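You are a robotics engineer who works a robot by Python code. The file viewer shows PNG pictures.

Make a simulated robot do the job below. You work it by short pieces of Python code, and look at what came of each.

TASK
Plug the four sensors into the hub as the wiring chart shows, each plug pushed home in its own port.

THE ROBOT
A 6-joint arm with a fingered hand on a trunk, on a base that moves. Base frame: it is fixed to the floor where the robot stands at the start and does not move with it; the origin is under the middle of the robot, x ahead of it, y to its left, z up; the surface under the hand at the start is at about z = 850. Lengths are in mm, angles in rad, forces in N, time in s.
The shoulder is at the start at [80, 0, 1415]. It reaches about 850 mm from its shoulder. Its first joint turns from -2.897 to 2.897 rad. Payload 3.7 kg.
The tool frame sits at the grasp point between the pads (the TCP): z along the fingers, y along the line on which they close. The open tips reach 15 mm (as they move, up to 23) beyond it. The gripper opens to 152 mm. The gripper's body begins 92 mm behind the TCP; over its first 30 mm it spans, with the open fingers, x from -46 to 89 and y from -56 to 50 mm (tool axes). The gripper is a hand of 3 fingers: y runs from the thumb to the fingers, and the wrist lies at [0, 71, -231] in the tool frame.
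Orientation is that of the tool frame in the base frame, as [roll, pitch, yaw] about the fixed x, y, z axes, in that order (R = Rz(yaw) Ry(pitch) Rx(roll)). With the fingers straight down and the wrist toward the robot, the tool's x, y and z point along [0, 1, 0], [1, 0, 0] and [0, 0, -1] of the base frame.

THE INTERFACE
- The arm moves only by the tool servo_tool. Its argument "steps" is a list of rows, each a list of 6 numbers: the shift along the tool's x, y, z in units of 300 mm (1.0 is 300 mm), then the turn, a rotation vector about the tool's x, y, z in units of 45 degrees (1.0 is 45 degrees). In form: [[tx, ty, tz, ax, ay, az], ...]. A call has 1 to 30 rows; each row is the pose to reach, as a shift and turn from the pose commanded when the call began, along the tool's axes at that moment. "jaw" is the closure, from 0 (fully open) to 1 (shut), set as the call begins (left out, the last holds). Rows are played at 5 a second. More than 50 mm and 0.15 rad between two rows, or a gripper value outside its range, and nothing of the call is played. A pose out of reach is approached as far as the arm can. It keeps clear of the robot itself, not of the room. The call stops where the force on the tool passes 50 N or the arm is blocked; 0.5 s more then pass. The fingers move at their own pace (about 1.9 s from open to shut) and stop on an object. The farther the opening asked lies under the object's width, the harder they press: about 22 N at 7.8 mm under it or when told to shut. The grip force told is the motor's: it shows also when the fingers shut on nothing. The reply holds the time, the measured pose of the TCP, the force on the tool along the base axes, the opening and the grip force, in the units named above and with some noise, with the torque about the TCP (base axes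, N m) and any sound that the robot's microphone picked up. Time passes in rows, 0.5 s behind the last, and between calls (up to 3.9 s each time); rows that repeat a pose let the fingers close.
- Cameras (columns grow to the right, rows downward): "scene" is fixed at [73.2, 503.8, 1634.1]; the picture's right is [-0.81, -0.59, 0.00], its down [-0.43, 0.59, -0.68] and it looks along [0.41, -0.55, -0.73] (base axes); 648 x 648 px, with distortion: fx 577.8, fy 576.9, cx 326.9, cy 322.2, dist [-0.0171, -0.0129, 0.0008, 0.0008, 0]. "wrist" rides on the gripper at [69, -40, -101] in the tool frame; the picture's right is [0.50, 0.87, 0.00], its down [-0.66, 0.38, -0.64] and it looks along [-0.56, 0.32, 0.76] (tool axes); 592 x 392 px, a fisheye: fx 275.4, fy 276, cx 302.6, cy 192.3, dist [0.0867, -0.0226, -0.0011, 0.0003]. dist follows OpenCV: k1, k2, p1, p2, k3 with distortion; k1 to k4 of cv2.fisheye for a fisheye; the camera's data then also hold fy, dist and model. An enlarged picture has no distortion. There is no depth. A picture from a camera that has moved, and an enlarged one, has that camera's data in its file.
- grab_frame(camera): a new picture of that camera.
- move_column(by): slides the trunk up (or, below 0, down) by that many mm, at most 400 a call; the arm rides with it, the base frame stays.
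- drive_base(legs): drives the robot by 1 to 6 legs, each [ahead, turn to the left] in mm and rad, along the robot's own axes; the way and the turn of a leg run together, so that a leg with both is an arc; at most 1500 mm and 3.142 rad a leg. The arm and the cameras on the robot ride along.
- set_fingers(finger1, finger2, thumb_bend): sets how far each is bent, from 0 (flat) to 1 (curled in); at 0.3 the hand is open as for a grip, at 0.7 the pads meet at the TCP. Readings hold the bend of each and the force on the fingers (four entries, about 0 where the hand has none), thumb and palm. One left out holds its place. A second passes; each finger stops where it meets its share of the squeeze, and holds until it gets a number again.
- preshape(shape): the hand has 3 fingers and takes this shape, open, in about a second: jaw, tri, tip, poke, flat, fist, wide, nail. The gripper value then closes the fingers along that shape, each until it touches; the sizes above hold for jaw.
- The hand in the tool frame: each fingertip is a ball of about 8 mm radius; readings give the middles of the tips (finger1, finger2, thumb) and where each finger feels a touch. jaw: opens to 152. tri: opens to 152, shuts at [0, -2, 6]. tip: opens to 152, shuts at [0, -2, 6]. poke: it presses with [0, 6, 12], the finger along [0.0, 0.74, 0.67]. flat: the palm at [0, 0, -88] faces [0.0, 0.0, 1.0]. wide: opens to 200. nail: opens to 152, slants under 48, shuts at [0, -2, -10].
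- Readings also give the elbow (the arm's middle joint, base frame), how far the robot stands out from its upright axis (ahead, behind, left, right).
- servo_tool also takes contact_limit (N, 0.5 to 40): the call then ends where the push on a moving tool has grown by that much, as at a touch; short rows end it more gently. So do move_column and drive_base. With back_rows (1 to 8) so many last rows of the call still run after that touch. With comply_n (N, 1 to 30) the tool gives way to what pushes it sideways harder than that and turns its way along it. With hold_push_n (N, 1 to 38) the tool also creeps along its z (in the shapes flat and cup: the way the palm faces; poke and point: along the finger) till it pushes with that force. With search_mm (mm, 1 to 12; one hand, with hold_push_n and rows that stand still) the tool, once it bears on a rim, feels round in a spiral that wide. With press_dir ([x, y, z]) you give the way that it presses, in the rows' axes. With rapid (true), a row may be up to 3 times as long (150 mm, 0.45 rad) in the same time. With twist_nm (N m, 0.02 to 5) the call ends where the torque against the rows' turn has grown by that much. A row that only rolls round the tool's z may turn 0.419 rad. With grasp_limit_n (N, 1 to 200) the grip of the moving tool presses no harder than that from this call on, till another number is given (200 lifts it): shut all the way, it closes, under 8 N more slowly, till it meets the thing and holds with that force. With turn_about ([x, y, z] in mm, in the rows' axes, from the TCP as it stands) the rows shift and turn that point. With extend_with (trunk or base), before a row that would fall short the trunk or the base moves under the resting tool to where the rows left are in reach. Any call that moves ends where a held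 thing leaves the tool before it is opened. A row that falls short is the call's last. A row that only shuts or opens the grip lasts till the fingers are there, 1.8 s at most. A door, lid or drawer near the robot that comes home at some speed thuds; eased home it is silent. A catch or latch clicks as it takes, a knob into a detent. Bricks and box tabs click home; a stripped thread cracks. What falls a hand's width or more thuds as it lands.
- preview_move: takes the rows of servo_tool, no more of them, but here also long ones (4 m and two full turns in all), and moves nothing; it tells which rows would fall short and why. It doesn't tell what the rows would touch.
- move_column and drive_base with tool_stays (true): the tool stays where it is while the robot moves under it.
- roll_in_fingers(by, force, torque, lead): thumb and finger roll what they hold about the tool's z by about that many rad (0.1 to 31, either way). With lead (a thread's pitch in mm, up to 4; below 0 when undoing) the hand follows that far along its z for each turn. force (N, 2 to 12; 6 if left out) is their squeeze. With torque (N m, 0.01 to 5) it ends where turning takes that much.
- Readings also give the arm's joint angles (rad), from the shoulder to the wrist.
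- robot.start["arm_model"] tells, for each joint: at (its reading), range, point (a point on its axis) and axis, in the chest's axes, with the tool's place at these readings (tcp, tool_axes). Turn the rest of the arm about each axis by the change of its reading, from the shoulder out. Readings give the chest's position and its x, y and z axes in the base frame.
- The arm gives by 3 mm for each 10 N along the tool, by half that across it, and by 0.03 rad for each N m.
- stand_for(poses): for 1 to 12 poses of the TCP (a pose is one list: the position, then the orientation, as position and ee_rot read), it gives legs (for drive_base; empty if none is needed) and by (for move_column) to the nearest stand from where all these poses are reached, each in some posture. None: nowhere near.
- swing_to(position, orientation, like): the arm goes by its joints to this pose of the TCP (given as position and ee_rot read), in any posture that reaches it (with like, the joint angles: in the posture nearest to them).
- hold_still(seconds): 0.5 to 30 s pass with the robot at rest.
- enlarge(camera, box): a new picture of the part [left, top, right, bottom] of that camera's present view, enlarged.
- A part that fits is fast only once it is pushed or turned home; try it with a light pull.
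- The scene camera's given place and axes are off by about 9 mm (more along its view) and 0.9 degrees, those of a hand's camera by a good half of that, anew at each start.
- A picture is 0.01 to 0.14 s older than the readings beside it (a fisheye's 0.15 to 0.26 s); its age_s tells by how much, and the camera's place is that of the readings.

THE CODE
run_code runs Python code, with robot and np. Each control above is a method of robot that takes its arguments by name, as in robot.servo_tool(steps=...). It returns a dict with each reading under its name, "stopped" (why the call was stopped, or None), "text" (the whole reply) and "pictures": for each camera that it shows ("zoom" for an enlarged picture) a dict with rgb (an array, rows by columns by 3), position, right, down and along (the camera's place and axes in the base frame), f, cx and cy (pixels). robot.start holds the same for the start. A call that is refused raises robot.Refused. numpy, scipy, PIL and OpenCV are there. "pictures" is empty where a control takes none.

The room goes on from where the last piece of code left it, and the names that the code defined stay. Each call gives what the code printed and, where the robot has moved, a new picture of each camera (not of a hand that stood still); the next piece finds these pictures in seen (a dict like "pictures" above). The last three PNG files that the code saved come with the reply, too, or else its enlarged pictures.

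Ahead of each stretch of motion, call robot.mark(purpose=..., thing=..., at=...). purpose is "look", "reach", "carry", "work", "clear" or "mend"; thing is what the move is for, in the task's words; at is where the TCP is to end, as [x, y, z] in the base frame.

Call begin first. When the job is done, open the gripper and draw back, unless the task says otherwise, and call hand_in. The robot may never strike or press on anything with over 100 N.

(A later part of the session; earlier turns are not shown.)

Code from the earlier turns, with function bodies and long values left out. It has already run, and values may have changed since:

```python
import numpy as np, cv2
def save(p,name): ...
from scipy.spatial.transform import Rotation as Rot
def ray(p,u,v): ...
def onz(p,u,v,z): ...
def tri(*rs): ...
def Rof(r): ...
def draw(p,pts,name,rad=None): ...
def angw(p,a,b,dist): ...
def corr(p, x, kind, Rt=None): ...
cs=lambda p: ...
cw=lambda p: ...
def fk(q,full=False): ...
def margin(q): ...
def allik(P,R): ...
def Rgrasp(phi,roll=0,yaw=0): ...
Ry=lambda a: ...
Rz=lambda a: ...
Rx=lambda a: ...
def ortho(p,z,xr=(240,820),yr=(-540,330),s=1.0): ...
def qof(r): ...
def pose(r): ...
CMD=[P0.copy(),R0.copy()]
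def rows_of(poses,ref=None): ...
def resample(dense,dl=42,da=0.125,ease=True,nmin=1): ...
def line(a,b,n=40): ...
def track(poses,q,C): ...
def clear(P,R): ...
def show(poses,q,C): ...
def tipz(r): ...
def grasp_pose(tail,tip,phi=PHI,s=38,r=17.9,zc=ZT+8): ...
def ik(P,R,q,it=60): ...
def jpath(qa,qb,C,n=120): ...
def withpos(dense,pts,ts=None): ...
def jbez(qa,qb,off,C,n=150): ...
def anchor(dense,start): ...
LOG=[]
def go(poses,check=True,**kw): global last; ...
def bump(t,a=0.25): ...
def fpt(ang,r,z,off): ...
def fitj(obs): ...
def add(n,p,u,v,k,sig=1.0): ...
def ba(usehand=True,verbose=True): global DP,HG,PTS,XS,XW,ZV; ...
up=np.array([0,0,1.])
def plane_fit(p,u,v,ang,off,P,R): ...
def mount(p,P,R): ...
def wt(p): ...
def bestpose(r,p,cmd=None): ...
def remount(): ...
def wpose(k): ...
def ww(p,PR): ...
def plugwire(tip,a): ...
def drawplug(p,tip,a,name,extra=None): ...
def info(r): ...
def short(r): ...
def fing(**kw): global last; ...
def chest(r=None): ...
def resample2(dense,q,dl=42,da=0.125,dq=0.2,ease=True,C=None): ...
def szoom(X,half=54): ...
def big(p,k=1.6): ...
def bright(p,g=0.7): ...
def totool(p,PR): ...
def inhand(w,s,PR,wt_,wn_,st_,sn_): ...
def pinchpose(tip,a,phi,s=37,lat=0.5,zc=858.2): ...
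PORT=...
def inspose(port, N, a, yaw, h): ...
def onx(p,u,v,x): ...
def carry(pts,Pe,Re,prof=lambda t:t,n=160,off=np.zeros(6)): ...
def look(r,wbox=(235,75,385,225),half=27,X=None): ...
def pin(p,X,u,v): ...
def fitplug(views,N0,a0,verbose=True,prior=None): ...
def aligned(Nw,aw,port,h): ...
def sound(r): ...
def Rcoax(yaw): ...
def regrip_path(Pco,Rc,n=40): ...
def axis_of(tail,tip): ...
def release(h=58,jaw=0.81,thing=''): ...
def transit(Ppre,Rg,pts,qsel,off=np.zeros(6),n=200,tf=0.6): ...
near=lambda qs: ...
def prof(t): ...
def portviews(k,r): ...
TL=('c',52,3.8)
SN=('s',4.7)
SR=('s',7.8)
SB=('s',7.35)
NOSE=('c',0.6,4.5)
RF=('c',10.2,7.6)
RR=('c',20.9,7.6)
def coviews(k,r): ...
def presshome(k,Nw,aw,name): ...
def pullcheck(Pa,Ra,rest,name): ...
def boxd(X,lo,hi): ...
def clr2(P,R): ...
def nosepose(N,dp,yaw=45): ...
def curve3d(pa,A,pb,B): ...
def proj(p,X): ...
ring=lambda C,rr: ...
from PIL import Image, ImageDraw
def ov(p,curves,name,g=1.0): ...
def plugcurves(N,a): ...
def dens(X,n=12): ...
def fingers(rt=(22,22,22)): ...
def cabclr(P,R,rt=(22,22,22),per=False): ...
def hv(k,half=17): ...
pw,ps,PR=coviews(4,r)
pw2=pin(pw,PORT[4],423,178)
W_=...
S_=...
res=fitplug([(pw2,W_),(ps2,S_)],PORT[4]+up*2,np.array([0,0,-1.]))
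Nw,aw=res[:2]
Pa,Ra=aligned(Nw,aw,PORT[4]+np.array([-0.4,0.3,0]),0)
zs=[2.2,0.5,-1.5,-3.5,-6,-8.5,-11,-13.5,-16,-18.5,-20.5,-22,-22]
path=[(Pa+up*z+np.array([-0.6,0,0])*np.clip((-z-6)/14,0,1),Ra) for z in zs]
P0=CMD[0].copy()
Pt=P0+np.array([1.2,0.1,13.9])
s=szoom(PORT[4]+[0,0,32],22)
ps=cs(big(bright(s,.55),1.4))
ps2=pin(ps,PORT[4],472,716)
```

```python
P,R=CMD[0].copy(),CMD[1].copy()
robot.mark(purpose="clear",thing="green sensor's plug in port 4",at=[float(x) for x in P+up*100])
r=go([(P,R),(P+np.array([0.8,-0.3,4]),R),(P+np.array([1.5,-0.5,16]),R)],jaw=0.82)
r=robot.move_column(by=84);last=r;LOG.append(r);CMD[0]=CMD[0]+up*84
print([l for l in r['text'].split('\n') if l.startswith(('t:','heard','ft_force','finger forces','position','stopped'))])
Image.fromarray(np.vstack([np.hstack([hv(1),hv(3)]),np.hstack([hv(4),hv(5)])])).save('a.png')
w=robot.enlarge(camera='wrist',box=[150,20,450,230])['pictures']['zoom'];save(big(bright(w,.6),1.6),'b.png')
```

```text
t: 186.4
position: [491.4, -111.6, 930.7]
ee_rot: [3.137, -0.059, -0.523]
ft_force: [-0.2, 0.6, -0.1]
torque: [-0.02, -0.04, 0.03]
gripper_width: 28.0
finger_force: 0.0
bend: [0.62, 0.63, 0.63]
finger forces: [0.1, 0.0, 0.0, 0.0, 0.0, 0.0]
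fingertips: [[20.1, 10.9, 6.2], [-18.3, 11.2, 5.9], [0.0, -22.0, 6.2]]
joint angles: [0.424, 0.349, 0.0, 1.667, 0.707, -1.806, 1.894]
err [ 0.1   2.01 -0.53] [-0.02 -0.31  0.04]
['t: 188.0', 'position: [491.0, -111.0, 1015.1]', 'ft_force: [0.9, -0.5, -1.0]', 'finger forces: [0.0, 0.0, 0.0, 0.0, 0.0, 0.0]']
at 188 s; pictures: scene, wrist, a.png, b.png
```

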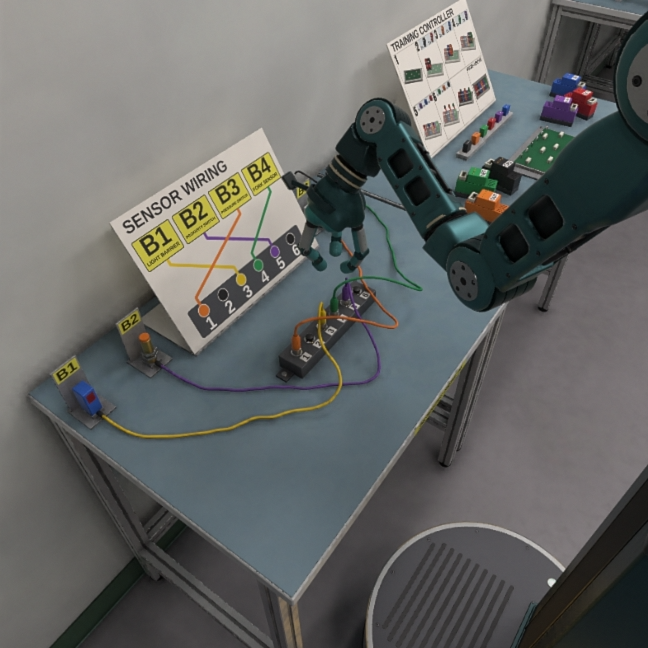

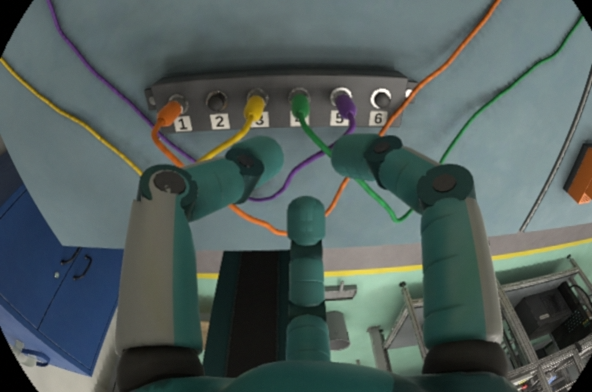

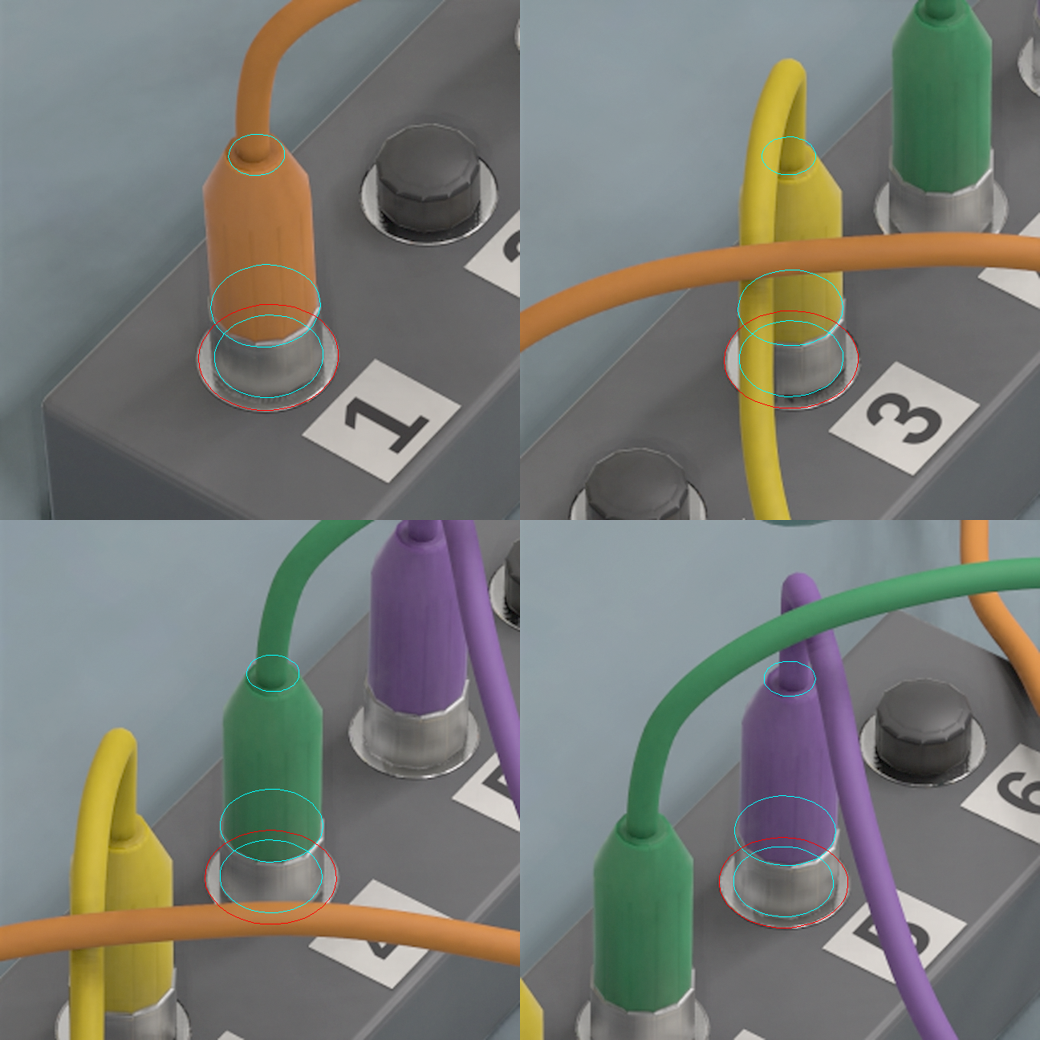

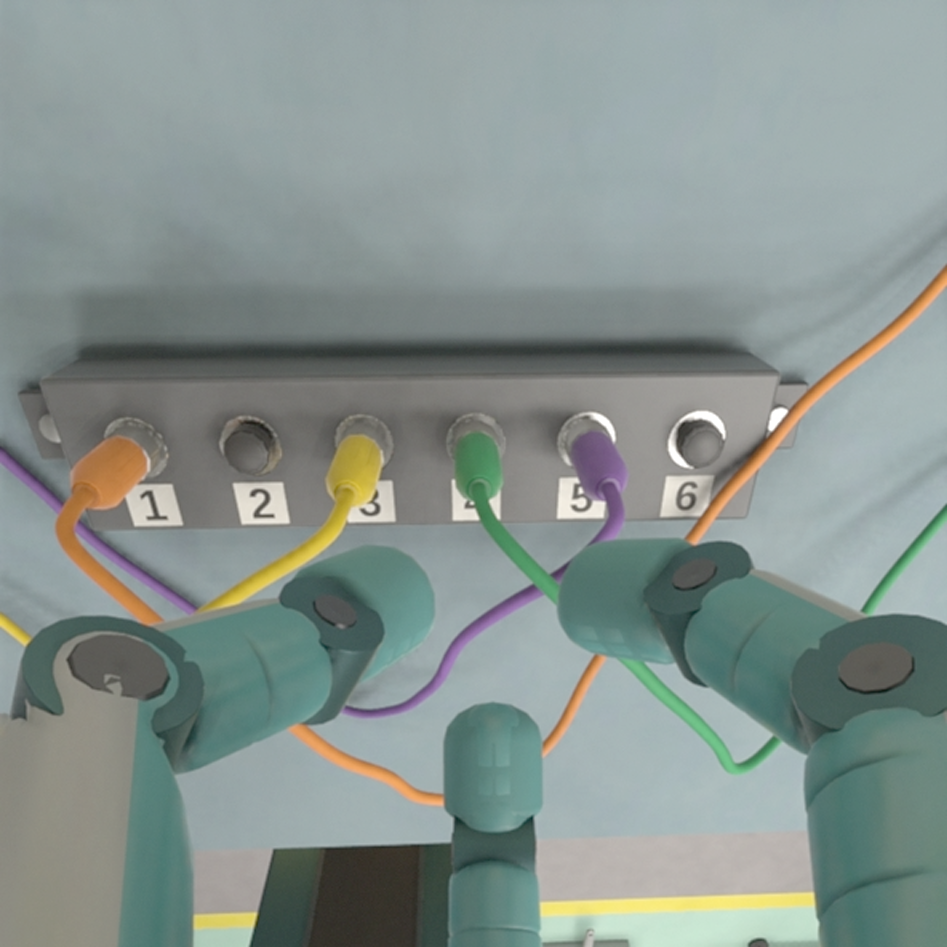

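```python
P,R=CMD[0].copy(),CMD[1].copy()
Pf=P+np.array([-45,0,60]);Rf=Rot.from_rotvec([0,-np.radians(12),0]).as_matrix()@R
L=line((P,R),(Pf,Rf),101)
path=[L[i] for i in (10,28,50,72,90,100)]
print([round(float(margin(q[:6])),2) for q in track(path,qof(last),chest())])
robot.mark(purpose="clear",thing="hub with the four sensors plugged in",at=[float(x) for x in Pf])
r=go(path,jaw=0.0)
Image.fromarray(np.vstack([np.hstack([hv(1),hv(3)]),np.hstack([hv(4),hv(5)])])).save('a.png')
Image.fromarray(np.hstack([robot.start['pictures']['scene']['rgb'],robot.grab_frame(camera='scene')['pictures']['scene']['rgb']]).astype(np.uint8)).save('b.png')
```

```text
[0.18, 0.16, 0.14, 0.12, 0.11, 0.1]
t: 189.7
position: [446.6, -111.2, 1075.5]
ee_rot: [-3.045, -0.238, -0.536]
ft_force: [0.1, 0.5, -0.8]
torque: [0.03, 0.02, -0.02]
gripper_width: 147.6
finger_force: 0.1
bend: [0.3, 0.3, 0.31]
finger forces: [0.0, 0.0, 0.0, 0.0, 0.1, 0.0]
fingertips: [[73.4, 41.9, 5.8], [-72.6, 41.6, 6.4], [-0.2, -83.7, 6.7]]
joint angles: [0.539, 0.194, 0.0, 2.098, 0.857, -1.902, 1.927]
err [0.3  2.41 0.27] [-0.26 -0.05  0.13]
at 190 s; pictures: scene, wrist, a.png, b.png
```

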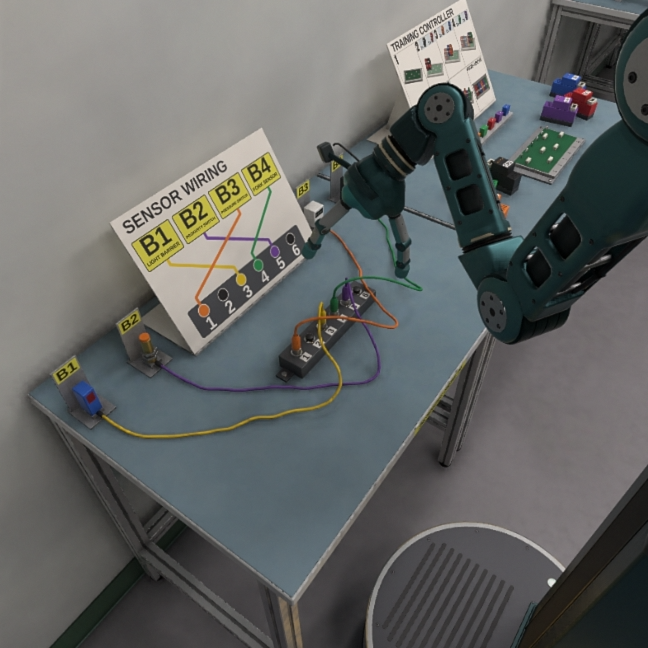

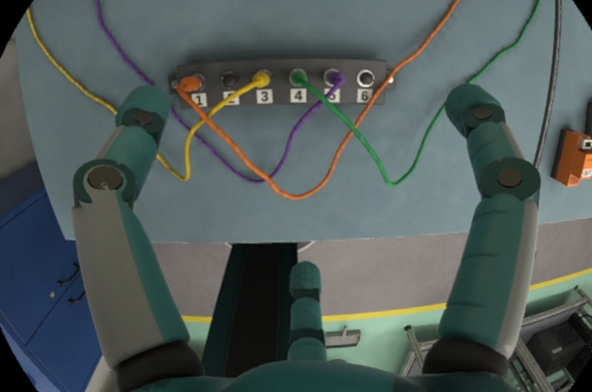

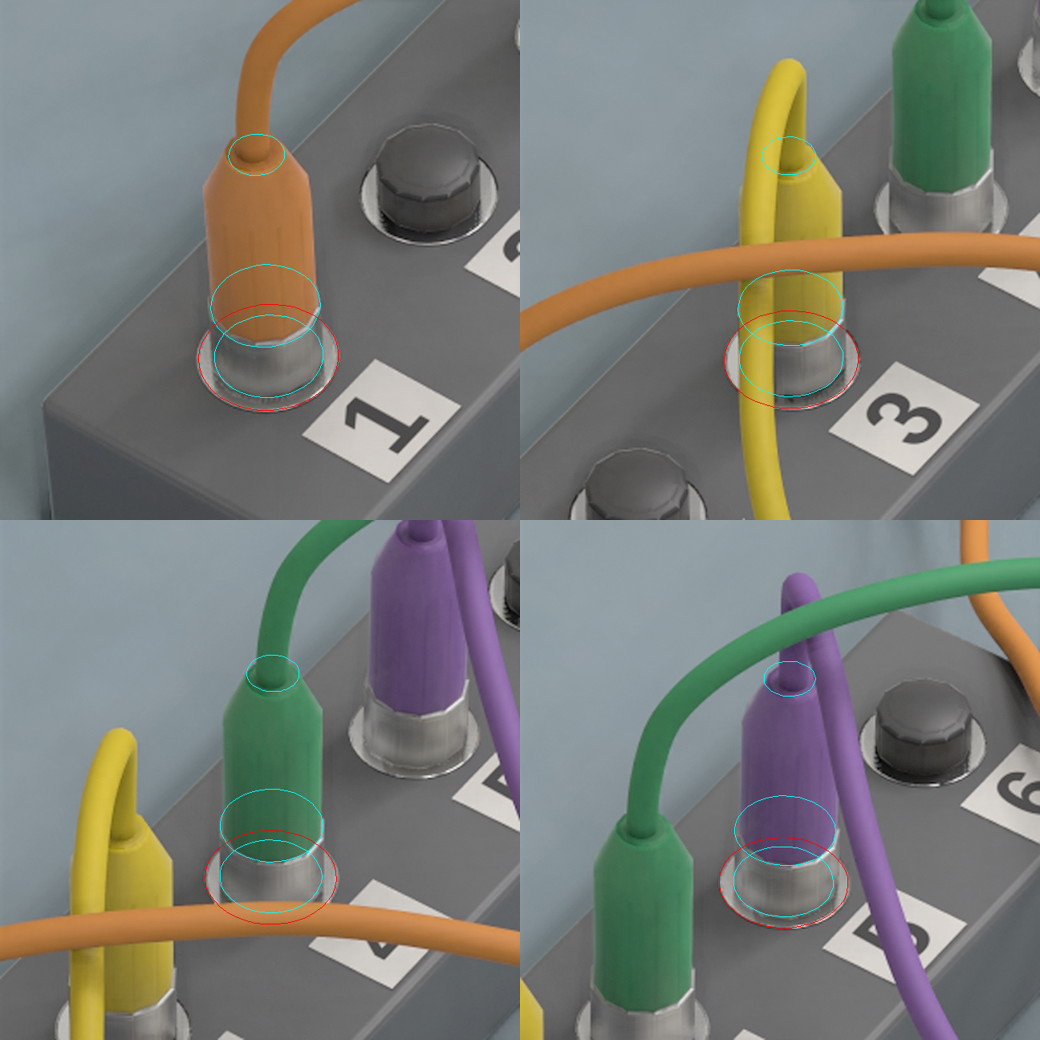

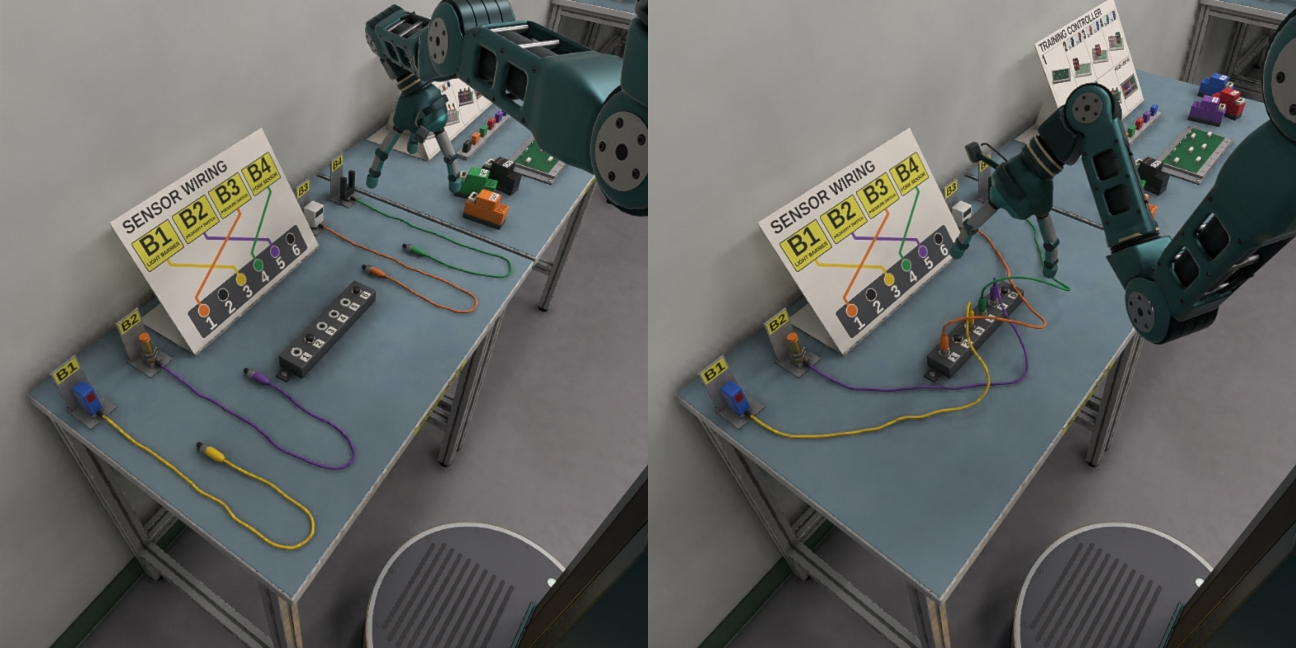

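Request:
hand_in()

```text
Handed in.
```

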